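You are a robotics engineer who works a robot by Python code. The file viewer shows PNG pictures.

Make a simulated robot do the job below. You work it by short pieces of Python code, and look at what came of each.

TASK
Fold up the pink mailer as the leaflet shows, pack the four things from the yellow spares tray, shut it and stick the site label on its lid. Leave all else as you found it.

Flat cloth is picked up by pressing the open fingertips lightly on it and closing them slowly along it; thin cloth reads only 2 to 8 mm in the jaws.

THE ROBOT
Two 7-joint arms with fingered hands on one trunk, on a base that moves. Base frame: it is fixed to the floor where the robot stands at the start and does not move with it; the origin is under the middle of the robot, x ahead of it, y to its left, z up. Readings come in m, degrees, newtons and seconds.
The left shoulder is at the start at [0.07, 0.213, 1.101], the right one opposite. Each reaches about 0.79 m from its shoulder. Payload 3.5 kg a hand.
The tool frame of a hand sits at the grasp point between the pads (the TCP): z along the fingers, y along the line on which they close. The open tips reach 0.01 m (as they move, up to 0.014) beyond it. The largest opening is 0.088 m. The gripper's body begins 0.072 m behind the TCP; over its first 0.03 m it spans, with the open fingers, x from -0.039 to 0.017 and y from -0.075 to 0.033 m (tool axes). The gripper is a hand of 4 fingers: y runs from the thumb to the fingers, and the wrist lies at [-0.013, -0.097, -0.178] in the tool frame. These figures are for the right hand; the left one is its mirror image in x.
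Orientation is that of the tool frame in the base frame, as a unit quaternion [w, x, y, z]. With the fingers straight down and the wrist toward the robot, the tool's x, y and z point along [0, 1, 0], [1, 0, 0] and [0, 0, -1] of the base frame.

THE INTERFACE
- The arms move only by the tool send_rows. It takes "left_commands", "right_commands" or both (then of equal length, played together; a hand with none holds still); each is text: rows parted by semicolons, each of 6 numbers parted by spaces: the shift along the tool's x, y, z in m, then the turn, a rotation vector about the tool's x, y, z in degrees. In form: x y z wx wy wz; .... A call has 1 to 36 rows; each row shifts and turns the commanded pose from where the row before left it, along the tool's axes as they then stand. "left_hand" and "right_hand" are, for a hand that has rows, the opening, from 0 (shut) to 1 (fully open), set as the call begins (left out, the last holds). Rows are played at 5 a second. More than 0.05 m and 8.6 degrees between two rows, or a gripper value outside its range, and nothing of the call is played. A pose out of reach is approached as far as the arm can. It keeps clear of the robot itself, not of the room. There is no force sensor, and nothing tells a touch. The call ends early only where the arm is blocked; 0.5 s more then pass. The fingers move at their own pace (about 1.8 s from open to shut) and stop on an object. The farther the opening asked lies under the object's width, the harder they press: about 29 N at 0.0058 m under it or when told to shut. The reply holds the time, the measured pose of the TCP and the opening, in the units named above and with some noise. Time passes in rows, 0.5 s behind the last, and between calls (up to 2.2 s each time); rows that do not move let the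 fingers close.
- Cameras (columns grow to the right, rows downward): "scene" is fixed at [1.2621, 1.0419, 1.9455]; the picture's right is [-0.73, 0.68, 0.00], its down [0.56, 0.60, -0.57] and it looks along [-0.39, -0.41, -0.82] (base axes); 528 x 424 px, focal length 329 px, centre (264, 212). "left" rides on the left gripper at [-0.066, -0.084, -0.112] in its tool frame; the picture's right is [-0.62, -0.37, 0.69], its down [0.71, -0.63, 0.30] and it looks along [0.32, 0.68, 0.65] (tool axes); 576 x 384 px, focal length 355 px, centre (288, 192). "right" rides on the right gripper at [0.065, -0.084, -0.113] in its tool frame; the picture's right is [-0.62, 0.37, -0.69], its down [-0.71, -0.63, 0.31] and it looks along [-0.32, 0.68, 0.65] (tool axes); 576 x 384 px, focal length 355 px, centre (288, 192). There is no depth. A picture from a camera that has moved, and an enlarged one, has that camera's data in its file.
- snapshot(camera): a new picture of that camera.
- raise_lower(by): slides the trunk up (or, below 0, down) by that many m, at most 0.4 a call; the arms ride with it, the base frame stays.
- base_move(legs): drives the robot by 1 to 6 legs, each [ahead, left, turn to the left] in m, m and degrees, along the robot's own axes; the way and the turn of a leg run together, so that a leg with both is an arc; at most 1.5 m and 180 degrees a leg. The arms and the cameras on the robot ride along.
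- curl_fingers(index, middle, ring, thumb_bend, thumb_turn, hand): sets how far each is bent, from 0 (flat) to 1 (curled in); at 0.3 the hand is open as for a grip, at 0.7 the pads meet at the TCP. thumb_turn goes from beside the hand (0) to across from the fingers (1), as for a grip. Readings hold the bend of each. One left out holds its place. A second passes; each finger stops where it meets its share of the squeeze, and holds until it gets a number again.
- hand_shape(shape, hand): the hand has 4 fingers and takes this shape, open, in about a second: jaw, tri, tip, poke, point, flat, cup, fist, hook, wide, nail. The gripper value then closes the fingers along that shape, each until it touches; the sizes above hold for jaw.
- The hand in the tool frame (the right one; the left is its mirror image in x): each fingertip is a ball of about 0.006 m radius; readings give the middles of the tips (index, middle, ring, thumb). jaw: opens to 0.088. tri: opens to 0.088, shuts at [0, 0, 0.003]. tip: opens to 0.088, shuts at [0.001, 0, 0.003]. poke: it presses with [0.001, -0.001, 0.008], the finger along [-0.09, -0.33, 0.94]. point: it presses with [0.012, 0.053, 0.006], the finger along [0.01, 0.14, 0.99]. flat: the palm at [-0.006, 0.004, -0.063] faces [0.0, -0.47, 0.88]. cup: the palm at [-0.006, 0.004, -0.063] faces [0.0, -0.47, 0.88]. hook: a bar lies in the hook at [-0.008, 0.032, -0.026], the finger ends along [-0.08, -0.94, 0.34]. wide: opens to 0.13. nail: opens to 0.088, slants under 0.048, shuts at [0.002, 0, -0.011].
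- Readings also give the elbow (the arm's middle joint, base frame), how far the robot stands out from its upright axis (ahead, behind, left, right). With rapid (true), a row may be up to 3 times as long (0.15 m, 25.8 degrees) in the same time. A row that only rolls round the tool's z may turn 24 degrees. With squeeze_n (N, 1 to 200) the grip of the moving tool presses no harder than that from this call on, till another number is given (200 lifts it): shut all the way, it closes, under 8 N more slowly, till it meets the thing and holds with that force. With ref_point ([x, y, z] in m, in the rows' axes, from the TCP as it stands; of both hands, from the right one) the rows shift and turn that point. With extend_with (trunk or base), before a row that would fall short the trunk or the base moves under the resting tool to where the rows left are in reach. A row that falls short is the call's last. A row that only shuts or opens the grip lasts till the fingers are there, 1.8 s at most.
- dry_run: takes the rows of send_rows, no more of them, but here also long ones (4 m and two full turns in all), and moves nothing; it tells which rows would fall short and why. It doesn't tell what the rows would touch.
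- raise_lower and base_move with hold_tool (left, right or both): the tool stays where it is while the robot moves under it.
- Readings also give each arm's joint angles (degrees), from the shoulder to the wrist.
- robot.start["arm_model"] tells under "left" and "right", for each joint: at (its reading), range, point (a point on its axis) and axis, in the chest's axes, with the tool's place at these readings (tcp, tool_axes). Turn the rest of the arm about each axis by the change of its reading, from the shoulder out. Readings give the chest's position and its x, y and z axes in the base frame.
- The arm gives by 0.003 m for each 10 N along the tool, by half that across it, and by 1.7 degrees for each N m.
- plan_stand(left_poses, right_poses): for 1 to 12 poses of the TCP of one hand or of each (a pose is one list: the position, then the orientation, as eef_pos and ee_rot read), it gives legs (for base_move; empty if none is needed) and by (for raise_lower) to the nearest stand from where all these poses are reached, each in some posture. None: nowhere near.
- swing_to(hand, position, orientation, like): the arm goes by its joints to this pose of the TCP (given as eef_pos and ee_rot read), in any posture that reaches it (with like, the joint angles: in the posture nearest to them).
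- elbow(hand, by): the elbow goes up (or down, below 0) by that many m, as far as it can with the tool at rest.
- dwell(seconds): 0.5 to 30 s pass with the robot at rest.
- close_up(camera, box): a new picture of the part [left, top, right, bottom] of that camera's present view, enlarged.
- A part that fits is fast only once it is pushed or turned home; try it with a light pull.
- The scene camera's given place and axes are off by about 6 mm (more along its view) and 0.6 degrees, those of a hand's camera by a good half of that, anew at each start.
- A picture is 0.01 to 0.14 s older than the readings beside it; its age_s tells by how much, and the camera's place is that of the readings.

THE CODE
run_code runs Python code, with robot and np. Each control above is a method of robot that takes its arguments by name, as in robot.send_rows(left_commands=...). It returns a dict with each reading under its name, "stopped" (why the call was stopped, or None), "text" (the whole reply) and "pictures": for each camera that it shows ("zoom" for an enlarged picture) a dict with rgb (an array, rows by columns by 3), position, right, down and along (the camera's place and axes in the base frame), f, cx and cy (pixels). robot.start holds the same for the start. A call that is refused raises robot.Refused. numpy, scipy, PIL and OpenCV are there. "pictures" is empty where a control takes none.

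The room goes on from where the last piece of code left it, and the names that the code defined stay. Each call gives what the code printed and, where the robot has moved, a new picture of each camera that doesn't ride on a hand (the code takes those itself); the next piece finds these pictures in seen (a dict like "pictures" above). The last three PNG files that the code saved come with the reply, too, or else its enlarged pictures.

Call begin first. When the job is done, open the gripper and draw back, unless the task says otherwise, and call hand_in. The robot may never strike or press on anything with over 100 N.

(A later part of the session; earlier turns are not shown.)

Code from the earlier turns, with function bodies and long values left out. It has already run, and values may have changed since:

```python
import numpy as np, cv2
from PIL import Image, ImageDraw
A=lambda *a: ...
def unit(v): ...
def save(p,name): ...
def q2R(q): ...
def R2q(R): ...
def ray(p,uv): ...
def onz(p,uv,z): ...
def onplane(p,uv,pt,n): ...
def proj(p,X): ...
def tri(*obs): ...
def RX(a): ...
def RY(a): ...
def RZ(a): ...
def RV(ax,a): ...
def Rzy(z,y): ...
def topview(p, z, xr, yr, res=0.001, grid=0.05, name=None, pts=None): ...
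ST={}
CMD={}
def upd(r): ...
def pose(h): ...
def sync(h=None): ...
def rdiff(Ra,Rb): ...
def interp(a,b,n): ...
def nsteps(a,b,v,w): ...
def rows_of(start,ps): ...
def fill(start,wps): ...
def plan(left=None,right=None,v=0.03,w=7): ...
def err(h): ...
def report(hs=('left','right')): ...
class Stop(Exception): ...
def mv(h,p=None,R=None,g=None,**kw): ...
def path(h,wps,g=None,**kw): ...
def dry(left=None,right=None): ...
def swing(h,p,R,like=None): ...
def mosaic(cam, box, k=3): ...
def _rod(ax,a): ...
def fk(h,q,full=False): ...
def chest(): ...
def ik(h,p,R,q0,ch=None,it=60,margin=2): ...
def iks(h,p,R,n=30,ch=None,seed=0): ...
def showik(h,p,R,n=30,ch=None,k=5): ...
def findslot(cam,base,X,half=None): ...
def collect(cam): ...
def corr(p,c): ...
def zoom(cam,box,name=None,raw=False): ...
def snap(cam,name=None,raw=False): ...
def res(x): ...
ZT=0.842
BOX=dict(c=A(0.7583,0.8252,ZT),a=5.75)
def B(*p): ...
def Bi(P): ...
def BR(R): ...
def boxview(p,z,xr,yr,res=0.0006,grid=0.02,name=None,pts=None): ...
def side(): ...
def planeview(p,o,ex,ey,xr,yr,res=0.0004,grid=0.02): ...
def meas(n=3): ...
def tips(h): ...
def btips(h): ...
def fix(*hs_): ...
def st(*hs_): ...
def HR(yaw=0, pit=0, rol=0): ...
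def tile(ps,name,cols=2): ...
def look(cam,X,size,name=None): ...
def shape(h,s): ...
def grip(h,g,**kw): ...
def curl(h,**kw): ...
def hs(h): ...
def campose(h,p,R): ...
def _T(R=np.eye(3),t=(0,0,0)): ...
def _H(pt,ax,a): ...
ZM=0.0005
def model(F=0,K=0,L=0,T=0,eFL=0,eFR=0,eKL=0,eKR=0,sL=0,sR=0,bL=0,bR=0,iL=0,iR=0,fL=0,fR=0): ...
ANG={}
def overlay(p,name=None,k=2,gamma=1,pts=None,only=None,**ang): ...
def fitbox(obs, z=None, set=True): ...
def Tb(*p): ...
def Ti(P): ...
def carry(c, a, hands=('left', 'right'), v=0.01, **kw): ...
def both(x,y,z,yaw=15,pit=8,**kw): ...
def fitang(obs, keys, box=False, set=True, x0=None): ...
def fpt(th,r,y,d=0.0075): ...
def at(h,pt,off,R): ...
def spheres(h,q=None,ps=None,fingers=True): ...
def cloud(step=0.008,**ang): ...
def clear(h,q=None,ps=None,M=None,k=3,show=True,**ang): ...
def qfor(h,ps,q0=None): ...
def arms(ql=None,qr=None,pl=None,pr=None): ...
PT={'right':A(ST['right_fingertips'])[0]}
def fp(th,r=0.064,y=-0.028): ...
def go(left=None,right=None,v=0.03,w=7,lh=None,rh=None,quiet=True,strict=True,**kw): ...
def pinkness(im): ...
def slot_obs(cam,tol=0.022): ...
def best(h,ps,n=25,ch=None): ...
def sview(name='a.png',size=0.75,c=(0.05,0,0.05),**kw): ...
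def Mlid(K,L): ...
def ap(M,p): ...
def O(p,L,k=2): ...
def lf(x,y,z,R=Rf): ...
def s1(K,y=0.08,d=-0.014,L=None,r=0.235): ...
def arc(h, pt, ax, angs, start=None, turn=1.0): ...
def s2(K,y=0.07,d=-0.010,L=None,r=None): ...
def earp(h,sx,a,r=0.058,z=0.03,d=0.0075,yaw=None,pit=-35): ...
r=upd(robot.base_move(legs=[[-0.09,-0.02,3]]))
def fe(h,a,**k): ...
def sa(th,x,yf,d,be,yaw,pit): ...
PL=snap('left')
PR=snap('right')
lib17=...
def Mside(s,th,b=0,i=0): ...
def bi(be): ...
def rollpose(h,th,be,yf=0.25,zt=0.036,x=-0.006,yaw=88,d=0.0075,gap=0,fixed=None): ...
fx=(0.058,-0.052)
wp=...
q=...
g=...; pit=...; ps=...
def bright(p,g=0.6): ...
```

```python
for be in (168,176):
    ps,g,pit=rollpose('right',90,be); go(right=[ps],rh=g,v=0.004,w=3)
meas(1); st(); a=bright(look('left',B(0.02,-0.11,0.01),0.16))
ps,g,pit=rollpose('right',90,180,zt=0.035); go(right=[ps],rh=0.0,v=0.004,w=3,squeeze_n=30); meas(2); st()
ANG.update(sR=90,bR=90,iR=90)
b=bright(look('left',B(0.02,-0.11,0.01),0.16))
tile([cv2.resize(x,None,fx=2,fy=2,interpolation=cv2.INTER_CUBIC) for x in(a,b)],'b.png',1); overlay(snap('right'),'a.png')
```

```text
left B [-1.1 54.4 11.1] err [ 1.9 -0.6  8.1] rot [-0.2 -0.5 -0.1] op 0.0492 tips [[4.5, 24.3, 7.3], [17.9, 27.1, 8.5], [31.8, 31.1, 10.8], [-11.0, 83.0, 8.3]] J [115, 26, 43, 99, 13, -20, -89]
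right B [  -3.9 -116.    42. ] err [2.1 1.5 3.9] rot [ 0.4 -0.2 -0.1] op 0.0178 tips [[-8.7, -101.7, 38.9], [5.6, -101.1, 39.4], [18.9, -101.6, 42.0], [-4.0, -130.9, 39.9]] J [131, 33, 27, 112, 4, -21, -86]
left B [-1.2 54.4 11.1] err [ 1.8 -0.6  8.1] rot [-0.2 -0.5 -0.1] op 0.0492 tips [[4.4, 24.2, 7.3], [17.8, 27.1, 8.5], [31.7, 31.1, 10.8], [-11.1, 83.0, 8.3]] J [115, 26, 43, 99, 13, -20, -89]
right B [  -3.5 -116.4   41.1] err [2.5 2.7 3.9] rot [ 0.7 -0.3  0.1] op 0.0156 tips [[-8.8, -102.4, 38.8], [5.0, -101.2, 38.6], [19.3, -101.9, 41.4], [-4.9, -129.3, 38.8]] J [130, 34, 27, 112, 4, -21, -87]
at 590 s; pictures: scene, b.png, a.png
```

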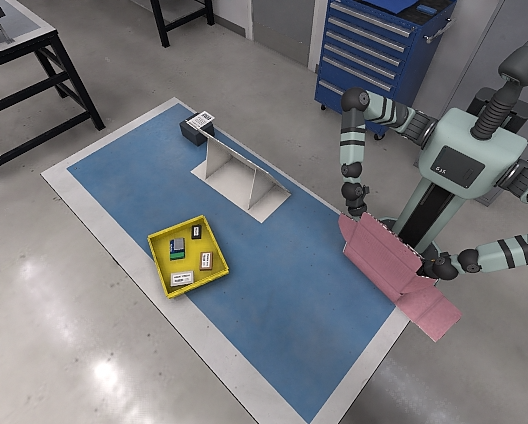

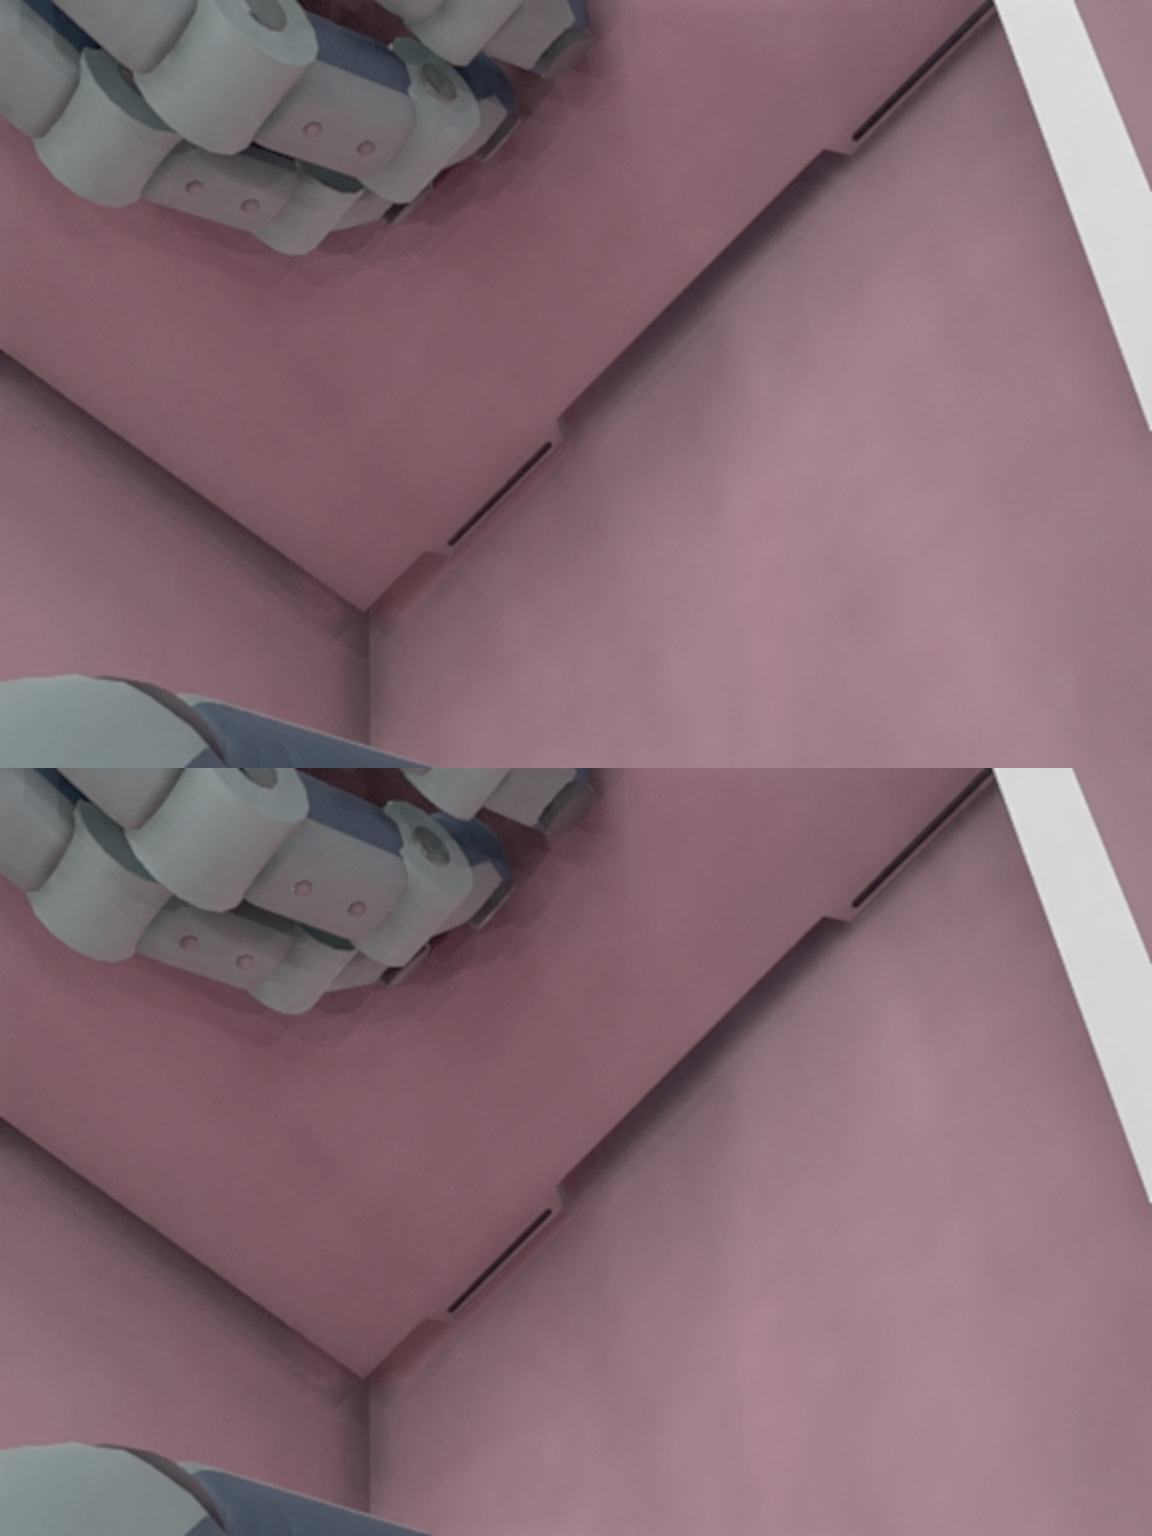

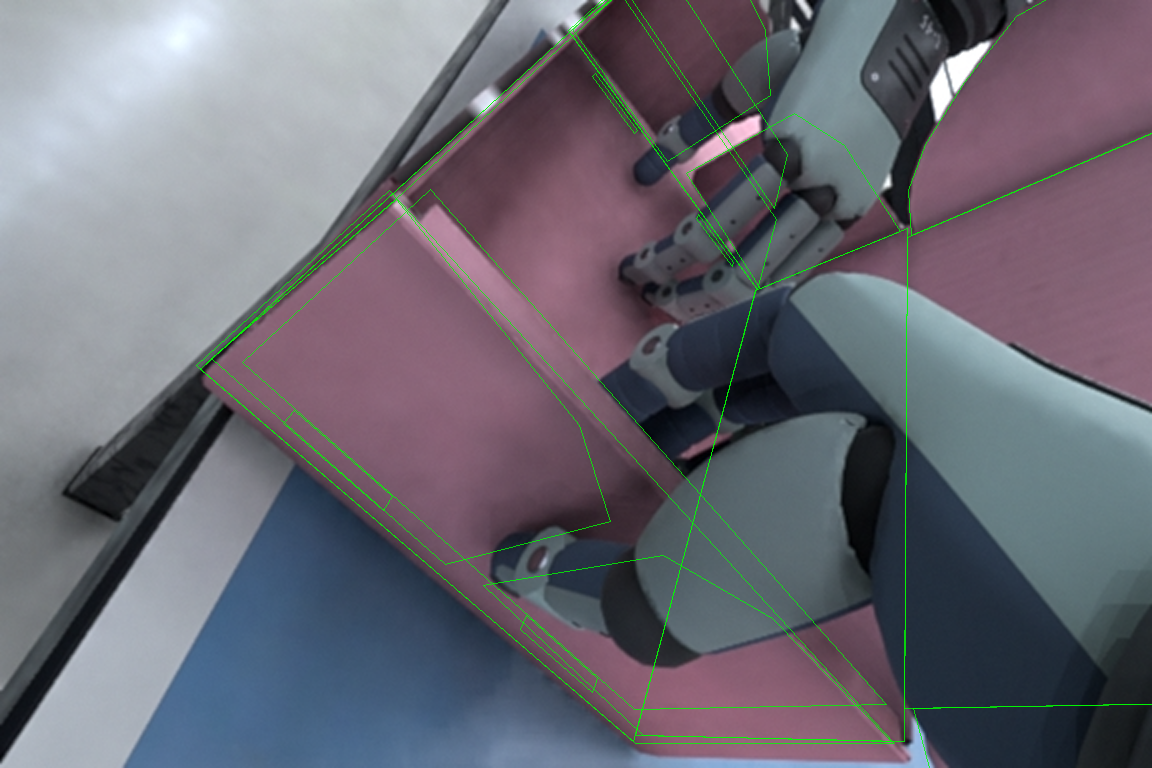

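```python
ims=[]
for dz in (0.004,0.003):
    go(right=[(CMD['right'][0]+A(0,0,dz),None)],v=0.002); meas(2); st('right'); ims.append(bright(look('left',B(0.02,-0.11,0.01),0.16)))
tile(ims,'b.png',2)
```

```text
right B [  -3.6 -117.2   42. ] err [2.4 1.9 0.8] rot [ 0.6 -0.1  0.2] op 0.0148 tips [[-9.0, -103.2, 39.7], [4.9, -102.0, 39.4], [19.1, -102.7, 42.2], [-5.0, -129.4, 39.7]] J [131, 34, 27, 112, 4, -21, -87]
right B [  -4.8 -118.4   43.7] err [ 1.2  0.6 -0.5] rot [ 0.4 -0.2  0.1] op 0.0134 tips [[-10.6, -106.6, 40.9], [4.5, -105.4, 42.1], [17.2, -105.8, 45.2], [-6.1, -130.6, 41.4]] J [131, 34, 27, 112, 4, -21, -87]
at 594 s; pictures: scene, b.png
```

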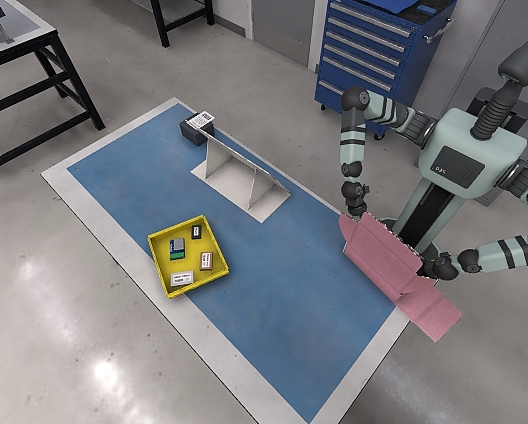

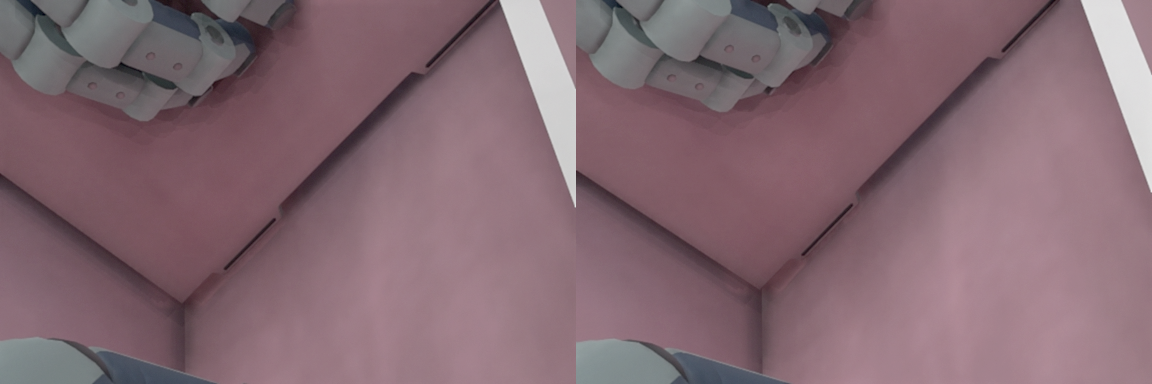

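```python
ims=[]
for d in ((0,-0.001,0.002),(0,-0.001,0.002)):
    go(right=[(CMD['right'][0]+RZ(BOX['a'])@A(d),None)],v=0.002); meas(3); st('right'); ims.append(bright(look('left',B(0.02,-0.11,0.01),0.16)))
st('left')
tile([cv2.resize(x,None,fx=2,fy=2,interpolation=cv2.INTER_CUBIC) for x in ims],'b.png',1)
```

```text
right B [  -5.1 -119.1   45. ] err [ 0.9  0.9 -1.3] rot [ 0.4 -0.1  0.1] op 0.0124 tips [[-10.9, -107.7, 43.1], [4.2, -106.9, 43.5], [18.2, -106.4, 46.4], [-6.6, -129.7, 42.8]] J [131, 34, 27, 112, 4, -21, -87]
right B [  -5.  -120.6   46.8] err [ 1.   0.5 -1.5] rot [0.3 0.  0.1] op 0.0076 tips [[-9.8, -112.1, 44.3], [3.8, -111.6, 44.8], [18.5, -110.5, 47.8], [-5.9, -127.5, 45.7]] J [132, 34, 27, 112, 4, -22, -87]
left B [-1.8 53.9 12.1] err [ 1.2 -1.1  9.1] rot [-0.9 -0.6 -0.2] op 0.0497 tips [[3.1, 24.8, 9.8], [17.2, 26.6, 9.9], [31.1, 30.6, 12.2], [-13.1, 82.4, 7.5]] J [115, 27, 44, 99, 13, -20, -89]
at 600 s; pictures: scene, b.png
```

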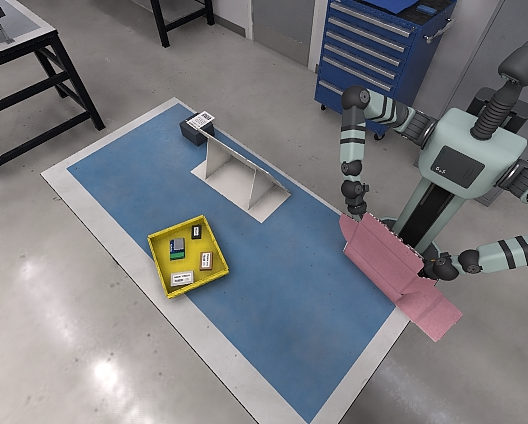

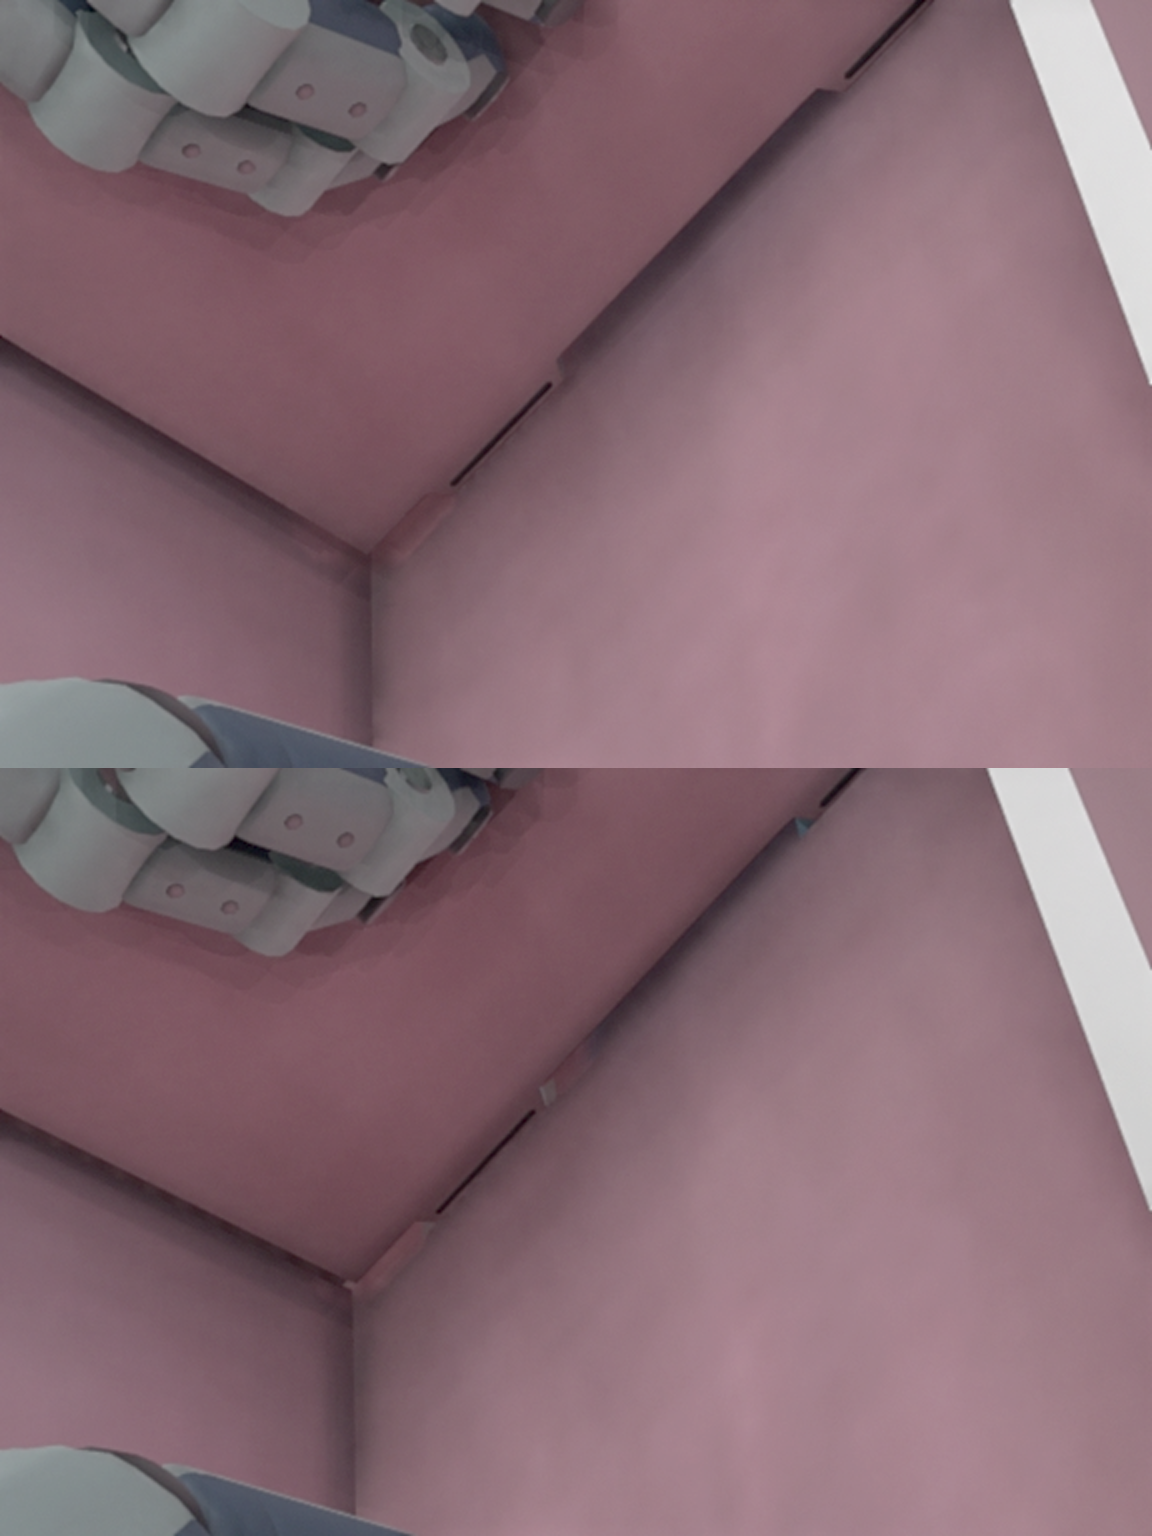

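```python
ims=[]
go(right=[(CMD['right'][0]+A(0,0,-0.009),None)],v=0.002); meas(2); st(); ims.append(bright(look('left',B(0.02,-0.11,0.01),0.16)))
go(right=[(CMD['right'][0]+A(0,0,0.002),None)],v=0.002)
grip('right',0.18); meas(1); grip('right',0.3); meas(2); st('right'); ims.append(bright(look('left',B(0.02,-0.11,0.01),0.16)))
tile([cv2.resize(x,None,fx=2,fy=2,interpolation=cv2.INTER_CUBIC) for x in ims],'b.png',1); overlay(snap('right'),'a.png')
```

```text
left B [-1.  53.9 11. ] err [ 2.  -1.1  8. ] rot [-0.  -0.6 -0.1] op 0.0495 tips [[4.0, 24.5, 7.1], [17.9, 26.6, 8.4], [31.9, 30.6, 10.7], [-12.5, 83.8, 7.7]] J [115, 26, 43, 99, 13, -20, -89]
right B [  -5.4 -120.8   41.3] err [0.6 0.2 2.1] rot [ 0.5 -0.2  0.1] op 0.0068 tips [[-9.3, -111.9, 38.4], [3.3, -112.1, 39.6], [18.5, -111.7, 42.6], [-5.0, -127.4, 40.4]] J [131, 34, 26, 112, 4, -21, -87]
right B [  -5.5 -119.7   43.1] err [0.5 1.4 1.9] rot [ 0.3  0.1 -0. ] op 0.0245 tips [[-10.4, -99.9, 39.6], [4.9, -100.8, 39.8], [18.4, -101.3, 44.0], [-5.7, -139.0, 39.2]] J [131, 34, 26, 112, 4, -21, -87]
at 606 s; pictures: scene, b.png, a.png
```

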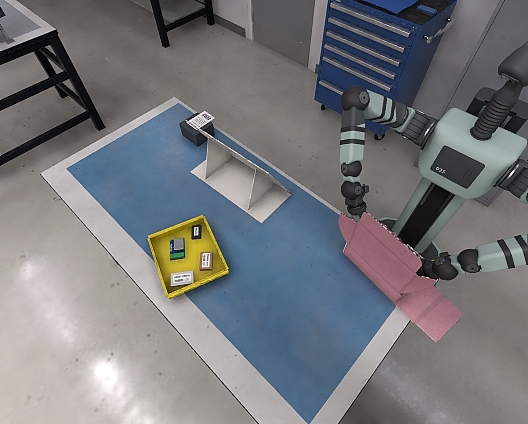

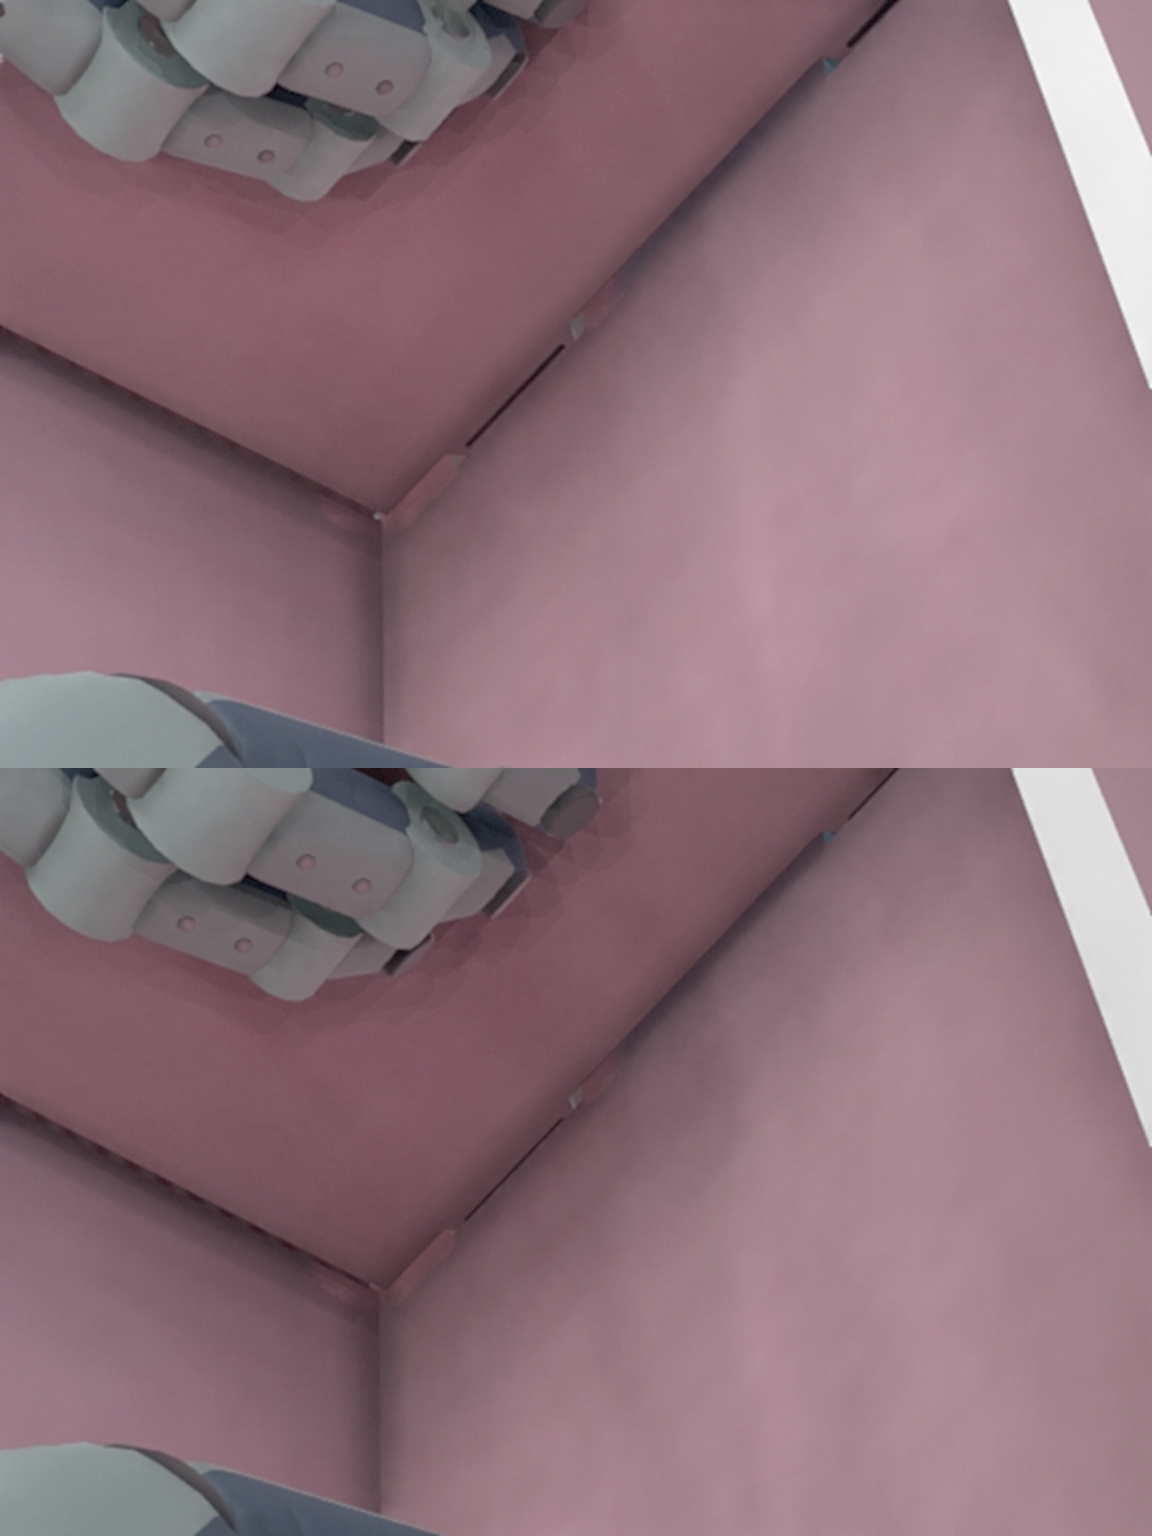

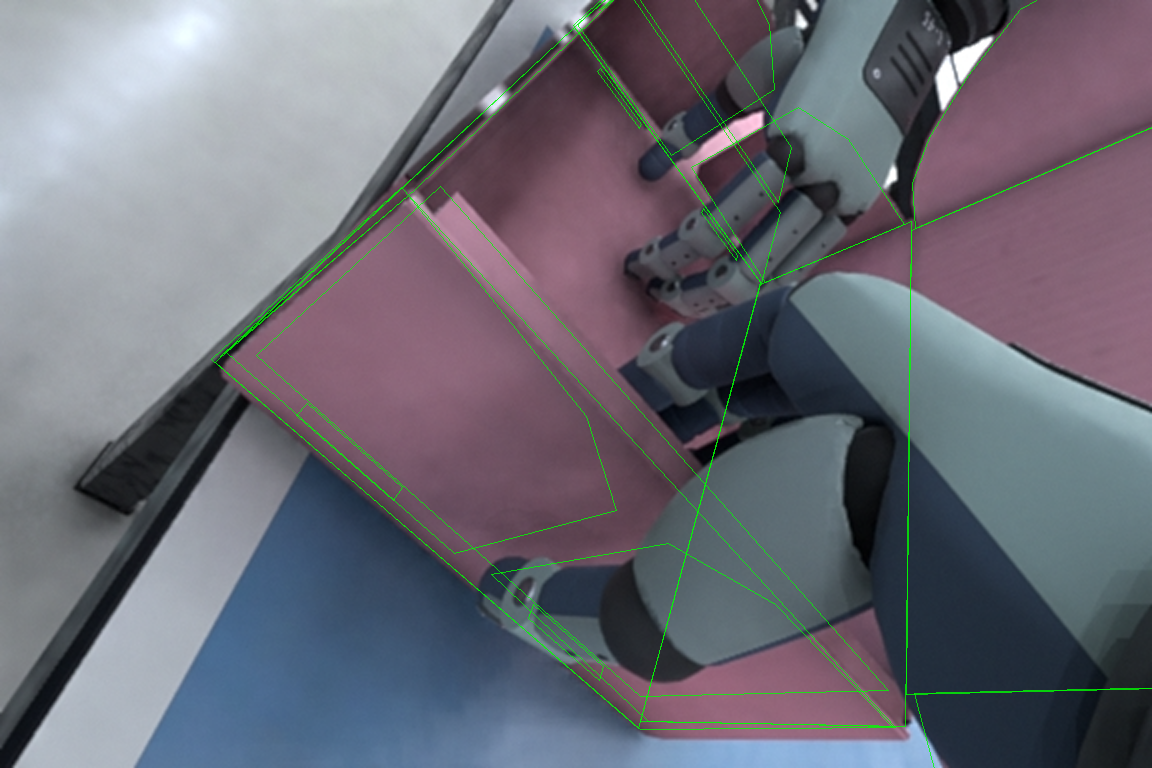

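```python
go(right=[(CMD['right'][0]+A(0,0,0.065),None),(B(-0.05,-0.13,0.16),HR(60))],left=[(B(-0.003,0.055,0.03),None),(B(-0.02,0.05,0.12),None),(B(-0.12,0.10,0.16),HR(-55))],v=0.02,squeeze_n=200)
go(left=[(B(-0.10,0.14,0.16),HR(-55))],right=[(B(-0.10,-0.16,0.16),HR(50))])
upd(robot.raise_lower(by=0.05)); 
r=upd(robot.base_move(legs=[[-0.005,0.10,-9]])); sync(); print(ST['robot x, y, heading'],r['stopped'],Bi(A(*ST['robot x, y, heading'][:2],ZT))); st()
Z1=sview(size=0.65,c=(0.02,0.04,0.08)); PL=snap('left'); PR=snap('right'); tile([overlay(PL),overlay(PR)],'b.png',1)
```

```text
NOTE ['right hand out of reach, approached as far as the arm can: row 2 (row 2: joint 4 at its end (1 is at the shoulder); short by 0.008 m and 1.0 degrees)']
STOPPED None chunk 0 of 2
left B [-101.5  140.3  158.9] err [-1.5  0.3 -1.1] rot [-0.2 -0.1 -0.1] op 0.0535 tips [[-87.6, 110.8, 154.4], [-76.1, 118.8, 156.2], [-63.7, 126.3, 158.4], [-120.4, 167.6, 154.8]] J [151, 54, 40, 126, 33, -25, -75]
right B [ -93.2 -154.4  161.4] err [6.8 5.6 1.4] rot [-0.   0.3  1.1] op 0.0245 tips [[-85.4, -135.7, 157.4], [-73.7, -145.6, 157.5], [-63.1, -154.0, 161.7], [-105.0, -169.8, 158.1]] J [163, 50, 40, 144, 38, -7, -38]
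Traceback (most recent call last):
  File "code97", line 3, in <module>
    go(left=[(B(-0.10,0.14,0.16),HR(-55))],right=[(B(-0.10,-0.16,0.16),HR(50))])
    ~~^^^^^^^^^^^^^^^^^^^^^^^^^^^^^^^^^^^^^^^^^^^^^^^^^^^^^^^^^^^^^^^^^^^^^^^^^^
Stop: None
at 611 s; pictures: scene
```

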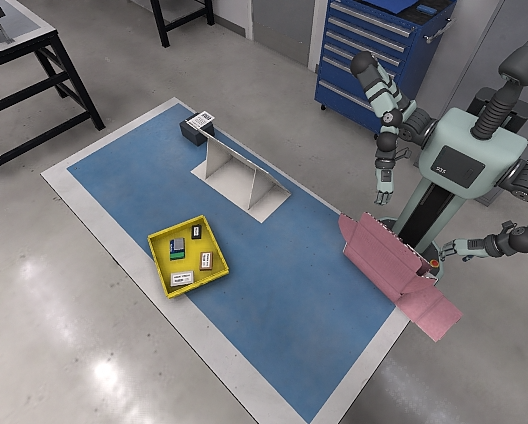

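```python
upd(robot.raise_lower(by=0.05)); 
r=upd(robot.base_move(legs=[[-0.005,0.10,-9]])); sync(); print(ST['robot x, y, heading'],r['stopped'],Bi(A(*ST['robot x, y, heading'][:2],ZT))); st()
Z1=sview(size=0.65,c=(0.02,0.04,0.08)); PL=snap('left'); PR=snap('right'); tile([overlay(PL),overlay(PR)],'b.png',1)
```

```text
[0.1004, 1.0042, -3.8] None [-0.4912  0.0132  0.    ]
left B [-87.3 178.1 210. ] err [0. 0. 0.] rot [0. 0. 0.] op 0.0535 tips [[-78.2, 146.8, 205.4], [-65.6, 153.0, 207.3], [-52.1, 158.4, 209.5], [-101.7, 208.1, 206.0]] J [151, 54, 41, 126, 34, -25, -75]
right B [-124.  -114.5  212.4] err [0. 0. 0.] rot [0. 0. 0.] op 0.0245 tips [[-113.4, -97.2, 208.4], [-103.4, -108.8, 208.5], [-94.2, -118.7, 212.7], [-138.1, -127.9, 209.0]] J [163, 50, 42, 144, 38, -8, -38]
at 615 s; pictures: scene, a.png, b.png
```

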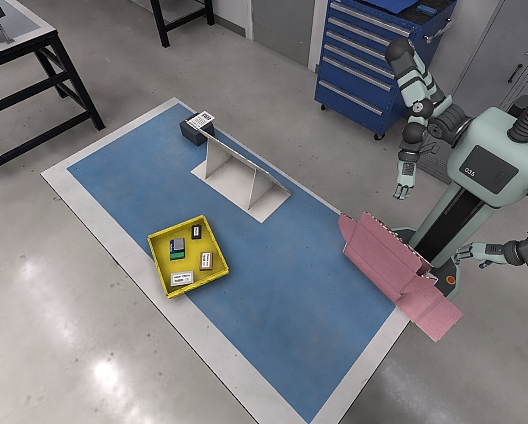

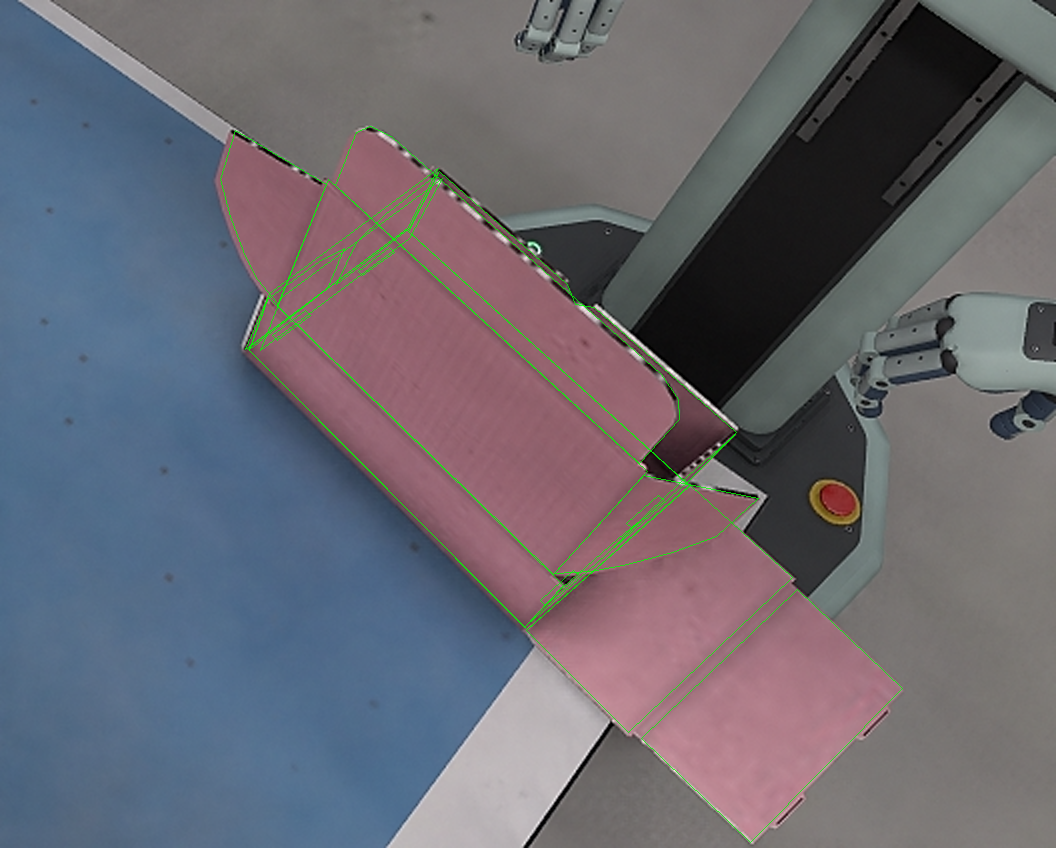

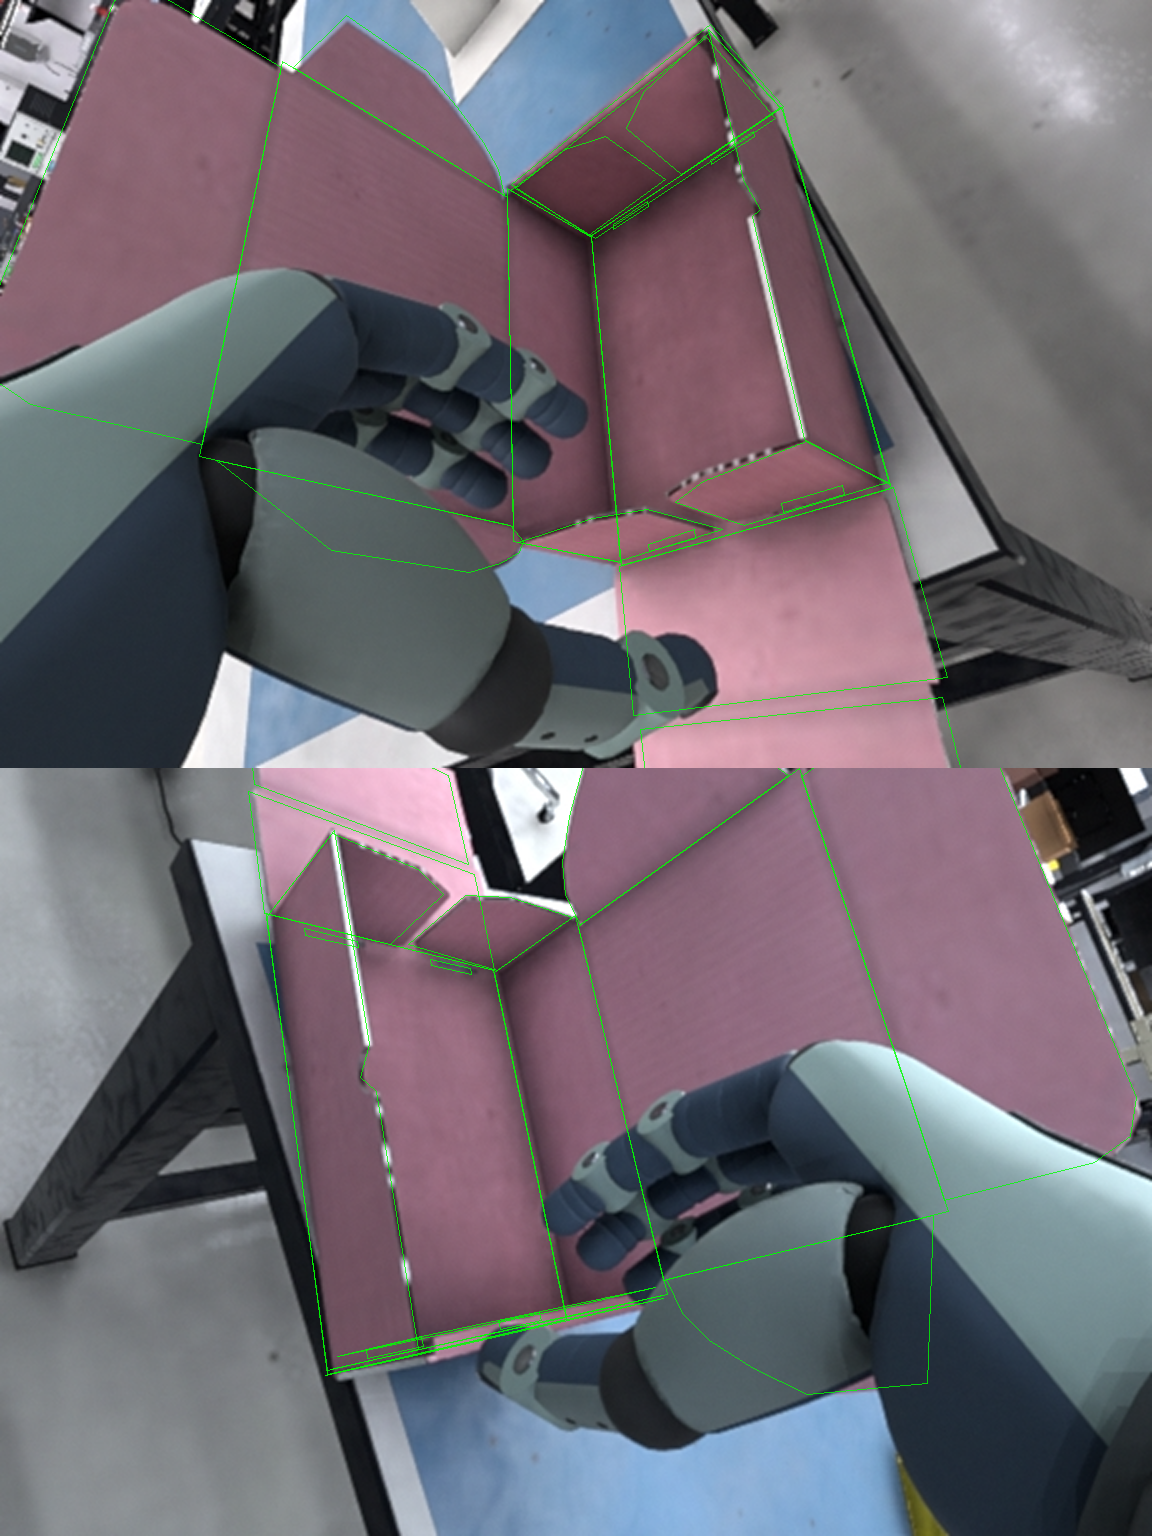

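```python
go(left=[(B(-0.06,0.27,0.17),HR(-72,-20))],right=[(B(-0.04,-0.03,0.15),HR(66))],rh=0.9)
shape('left','point')
go(right=[(B(-0.008,-0.003,0.12),HR(70)),(B(-0.006,-0.003,0.03),HR(70))],v=0.025); fix('left','right'); PT['left']=A(ST['left_fingertips'])[0]
mv('right',B(-0.006,-0.003,0.003),v=0.006); meas(1); st(); clear('right')
def flapM(s,f,K,L): return Mlid(K,L)@_H((0,s*.112,ZM),(s,0,0),f)
def ff(f,L,back=0.0,K=87):
    e=ap(flapM(1,f,K,L),(0.243,0.18,0.0))
    return at('left',e+A(-0.008-back,-0.016,-0.004),PT['left'],HR(-78,-42))
FS=[(50,1.5,0.015),(50,1.5,0),(35,-5,0),(15,-14,0),(0,-16,0),(-20,-16,0),(-35,-16,0)]
q=best('left',ff(*FS[0])); print(np.round(q))
for k in FS:
    ps=ff(*k); q=qfor('left',ps,q); print(k,np.round(q),np.round(Bi(ps[0]+ps[1]@PT['left'])*1000),end=' '); clear('left',q,ps,fL=k[0],L=k[1])
arms(None,None,ff(*FS[0]),None)
dry(left=[ff(*k) for k in FS])
```

```text
left B [-62.5 268.9 171.7] err [-2.5 -1.1  1.7] rot [-0.3  0.1 -0.2] op 0.0807 tips [[-58.8, 218.2, 189.8], [-62.0, 292.6, 215.5], [-50.4, 299.9, 218.4], [-71.8, 248.8, 201.3]] J [147, 75, 29, 111, 27, -42, -108]
right B [-7.  -0.6  8.9] err [-1.   2.4  5.9] rot [ 0.8 -0.6  0.3] op 0.0784 tips [[3.5, 43.9, 5.6], [16.0, 38.1, 6.3], [30.1, 34.7, 10.0], [-22.9, -44.9, 6.2]] J [110, 23, 41, 102, 9, -4, -79]
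right [('cam', 'F', 33), ('thenar', 'F', 39), ('J7', 'iR', 40)]
[  88.   61.   70.   91.   -4.  -48. -104.]
(50, 1.5, 0.015) [  88.   61.   70.   91.   -4.  -48. -104.] [ 11. 140. 162.] left [('palm', 'fL', 45), ('thenar', 'fL', 76), ('palm', 'L', 102)]
(50, 1.5, 0) [  88.   58.   70.   87.   -4.  -50. -103.] [ 26. 140. 162.] left [('palm', 'fL', 41), ('thenar', 'fL', 71), ('palm', 'L', 96)]
(35, -5, 0) [  87.   55.   72.   79.   -5.  -54. -102.] [ 49. 152. 165.] left [('palm', 'fL', 42), ('thenar', 'fL', 71), ('palm', 'L', 104)]
(15, -14, 0) [  84.   48.   74.   65.   -6.  -61. -100.] [ 84. 162. 162.] left [('palm', 'fL', 43), ('thenar', 'fL', 70), ('palm', 'L', 111)]
(0, -16, 0) [ 82.  43.  76.  55.  -7. -65. -99.] [103. 164. 156.] left [('palm', 'fL', 43), ('thenar', 'fL', 70), ('palm', 'L', 109)]
(-20, -16, 0) [ 80.  36.  78.  43.  -7. -70. -99.] [125. 160. 148.] left [('palm', 'fL', 43), ('thenar', 'fL', 69), ('palm', 'L', 102)]
(-35, -16, 0) [ 78.  30.  79.  32.  -6. -75. -99.] [140. 151. 143.] left [('palm', 'fL', 43), ('thenar', 'fL', 69), ('palm', 'L', 95)]
arms 194 ('palm', 'palm')
every row is in reach
left fingertips at the last pose, as now bent (base frame): [[0.741, 1.08, 0.986], [0.752, 1.158, 0.983], [0.765, 1.163, 0.985], [0.734, 1.114, 0.985]]
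at 624 s; pictures: scene
```

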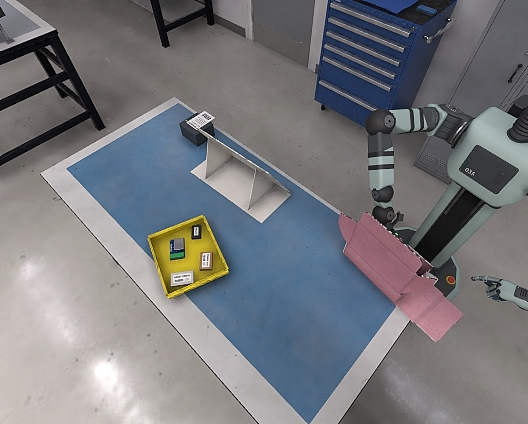

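```python
go(left=[ff(50,1.5,0.03),ff(*FS[0])],v=0.02)
go(left=[ff(*k) for k in FS[1:5]],v=0.008); meas(1); st()
Z1=sview(size=0.5,c=(0.06,0.08,0.12),fL=0,L=-16); tile([overlay(snap('left'),k=1,fL=0,L=-16),overlay(snap('right'),k=1,fL=0,L=-16)],'b.png')
```

```text
left B [106.3 204.1 120.5] err [-0.5 -0.8 -0.1] rot [-0.2  0.   0. ] op 0.0 tips [[102.8, 163.6, 156.2], [106.0, 242.0, 152.8], [118.1, 248.9, 154.2], [92.5, 196.9, 154.1]] J [84, 42, 64, 55, -29, -64, -83]
right B [-7.  -1.2 10.5] err [-1.   1.8  7.5] rot [ 0.9 -0.9  0.1] op 0.0741 tips [[4.2, 42.9, 8.0], [17.6, 38.9, 9.0], [30.2, 34.0, 11.8], [-22.3, -43.0, 7.3]] J [110, 23, 41, 102, 9, -3, -79]
at 631 s; pictures: scene, a.png, b.png
```

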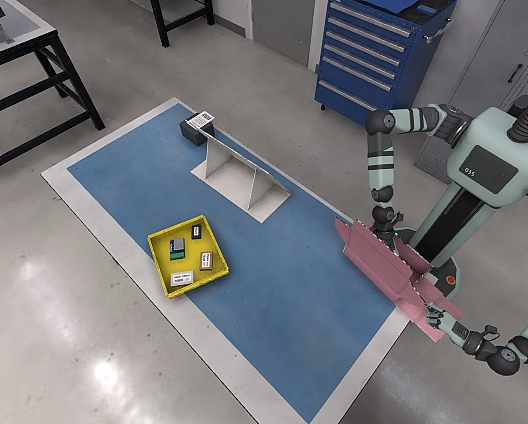

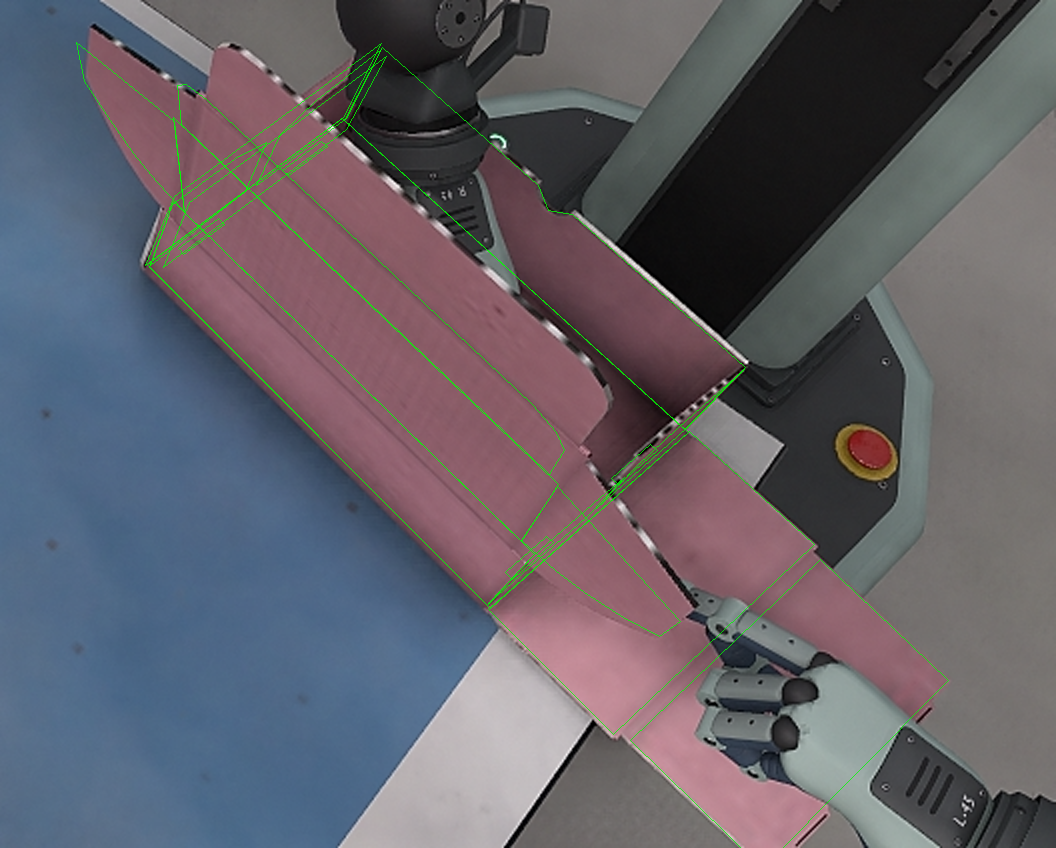

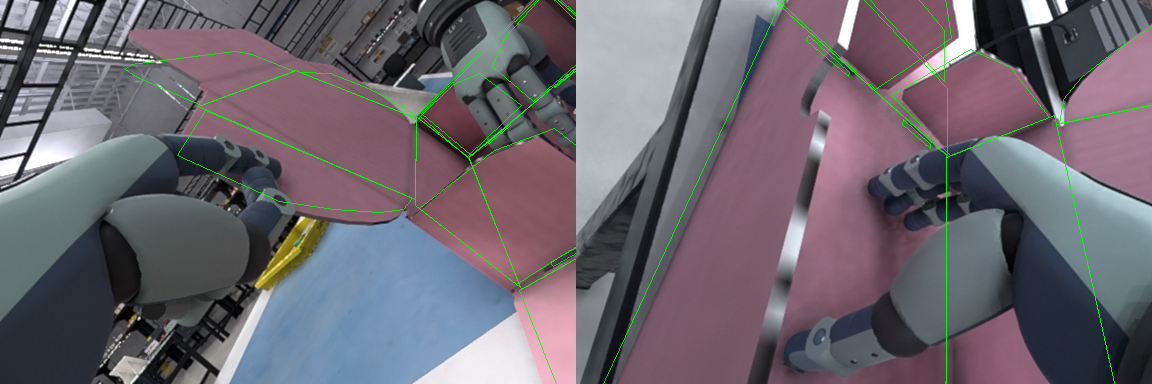

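```python
fitang(O(Z1,[(93,27,'fR',5),(201,95,'L',1),(588,450,'L',2),(694,606,'fL',5)]),['K','L','fL'],x0=[85,-5,-10],set=False)
go(left=[ff(-18,-13),ff(-30,-11)],v=0.008); meas(1); st('left')
Z1=sview('a.png',size=0.5,c=(0.06,0.08,0.12),fL=-38,L=-6,K=85)
go(left=[ff(-15,-10),ff(0,-4),ff(10,1.5,0.015)],v=0.01); meas(2)
ANG.update(fL=0,L=0,K=86)
Z2=sview('b.png',size=0.5,c=(0.06,0.08,0.12))
```

```text
{'K': 76.1, 'L': 7.1, 'fL': -2.8} [] res [ 0.4  0.2  0.6 -1.1  0.9  2.8  0.6  0.8]
left B [130.8 195.  115.4] err [-1.9 -0.5  0.9] rot [-0.2  0.   0. ] op 0.0804 tips [[127.3, 155.6, 150.0], [130.5, 232.9, 147.7], [142.6, 239.8, 149.1], [116.9, 187.8, 149.0]] J [80, 35, 71, 41, -26, -70, -83]
at 637 s; pictures: scene, a.png, b.png
```

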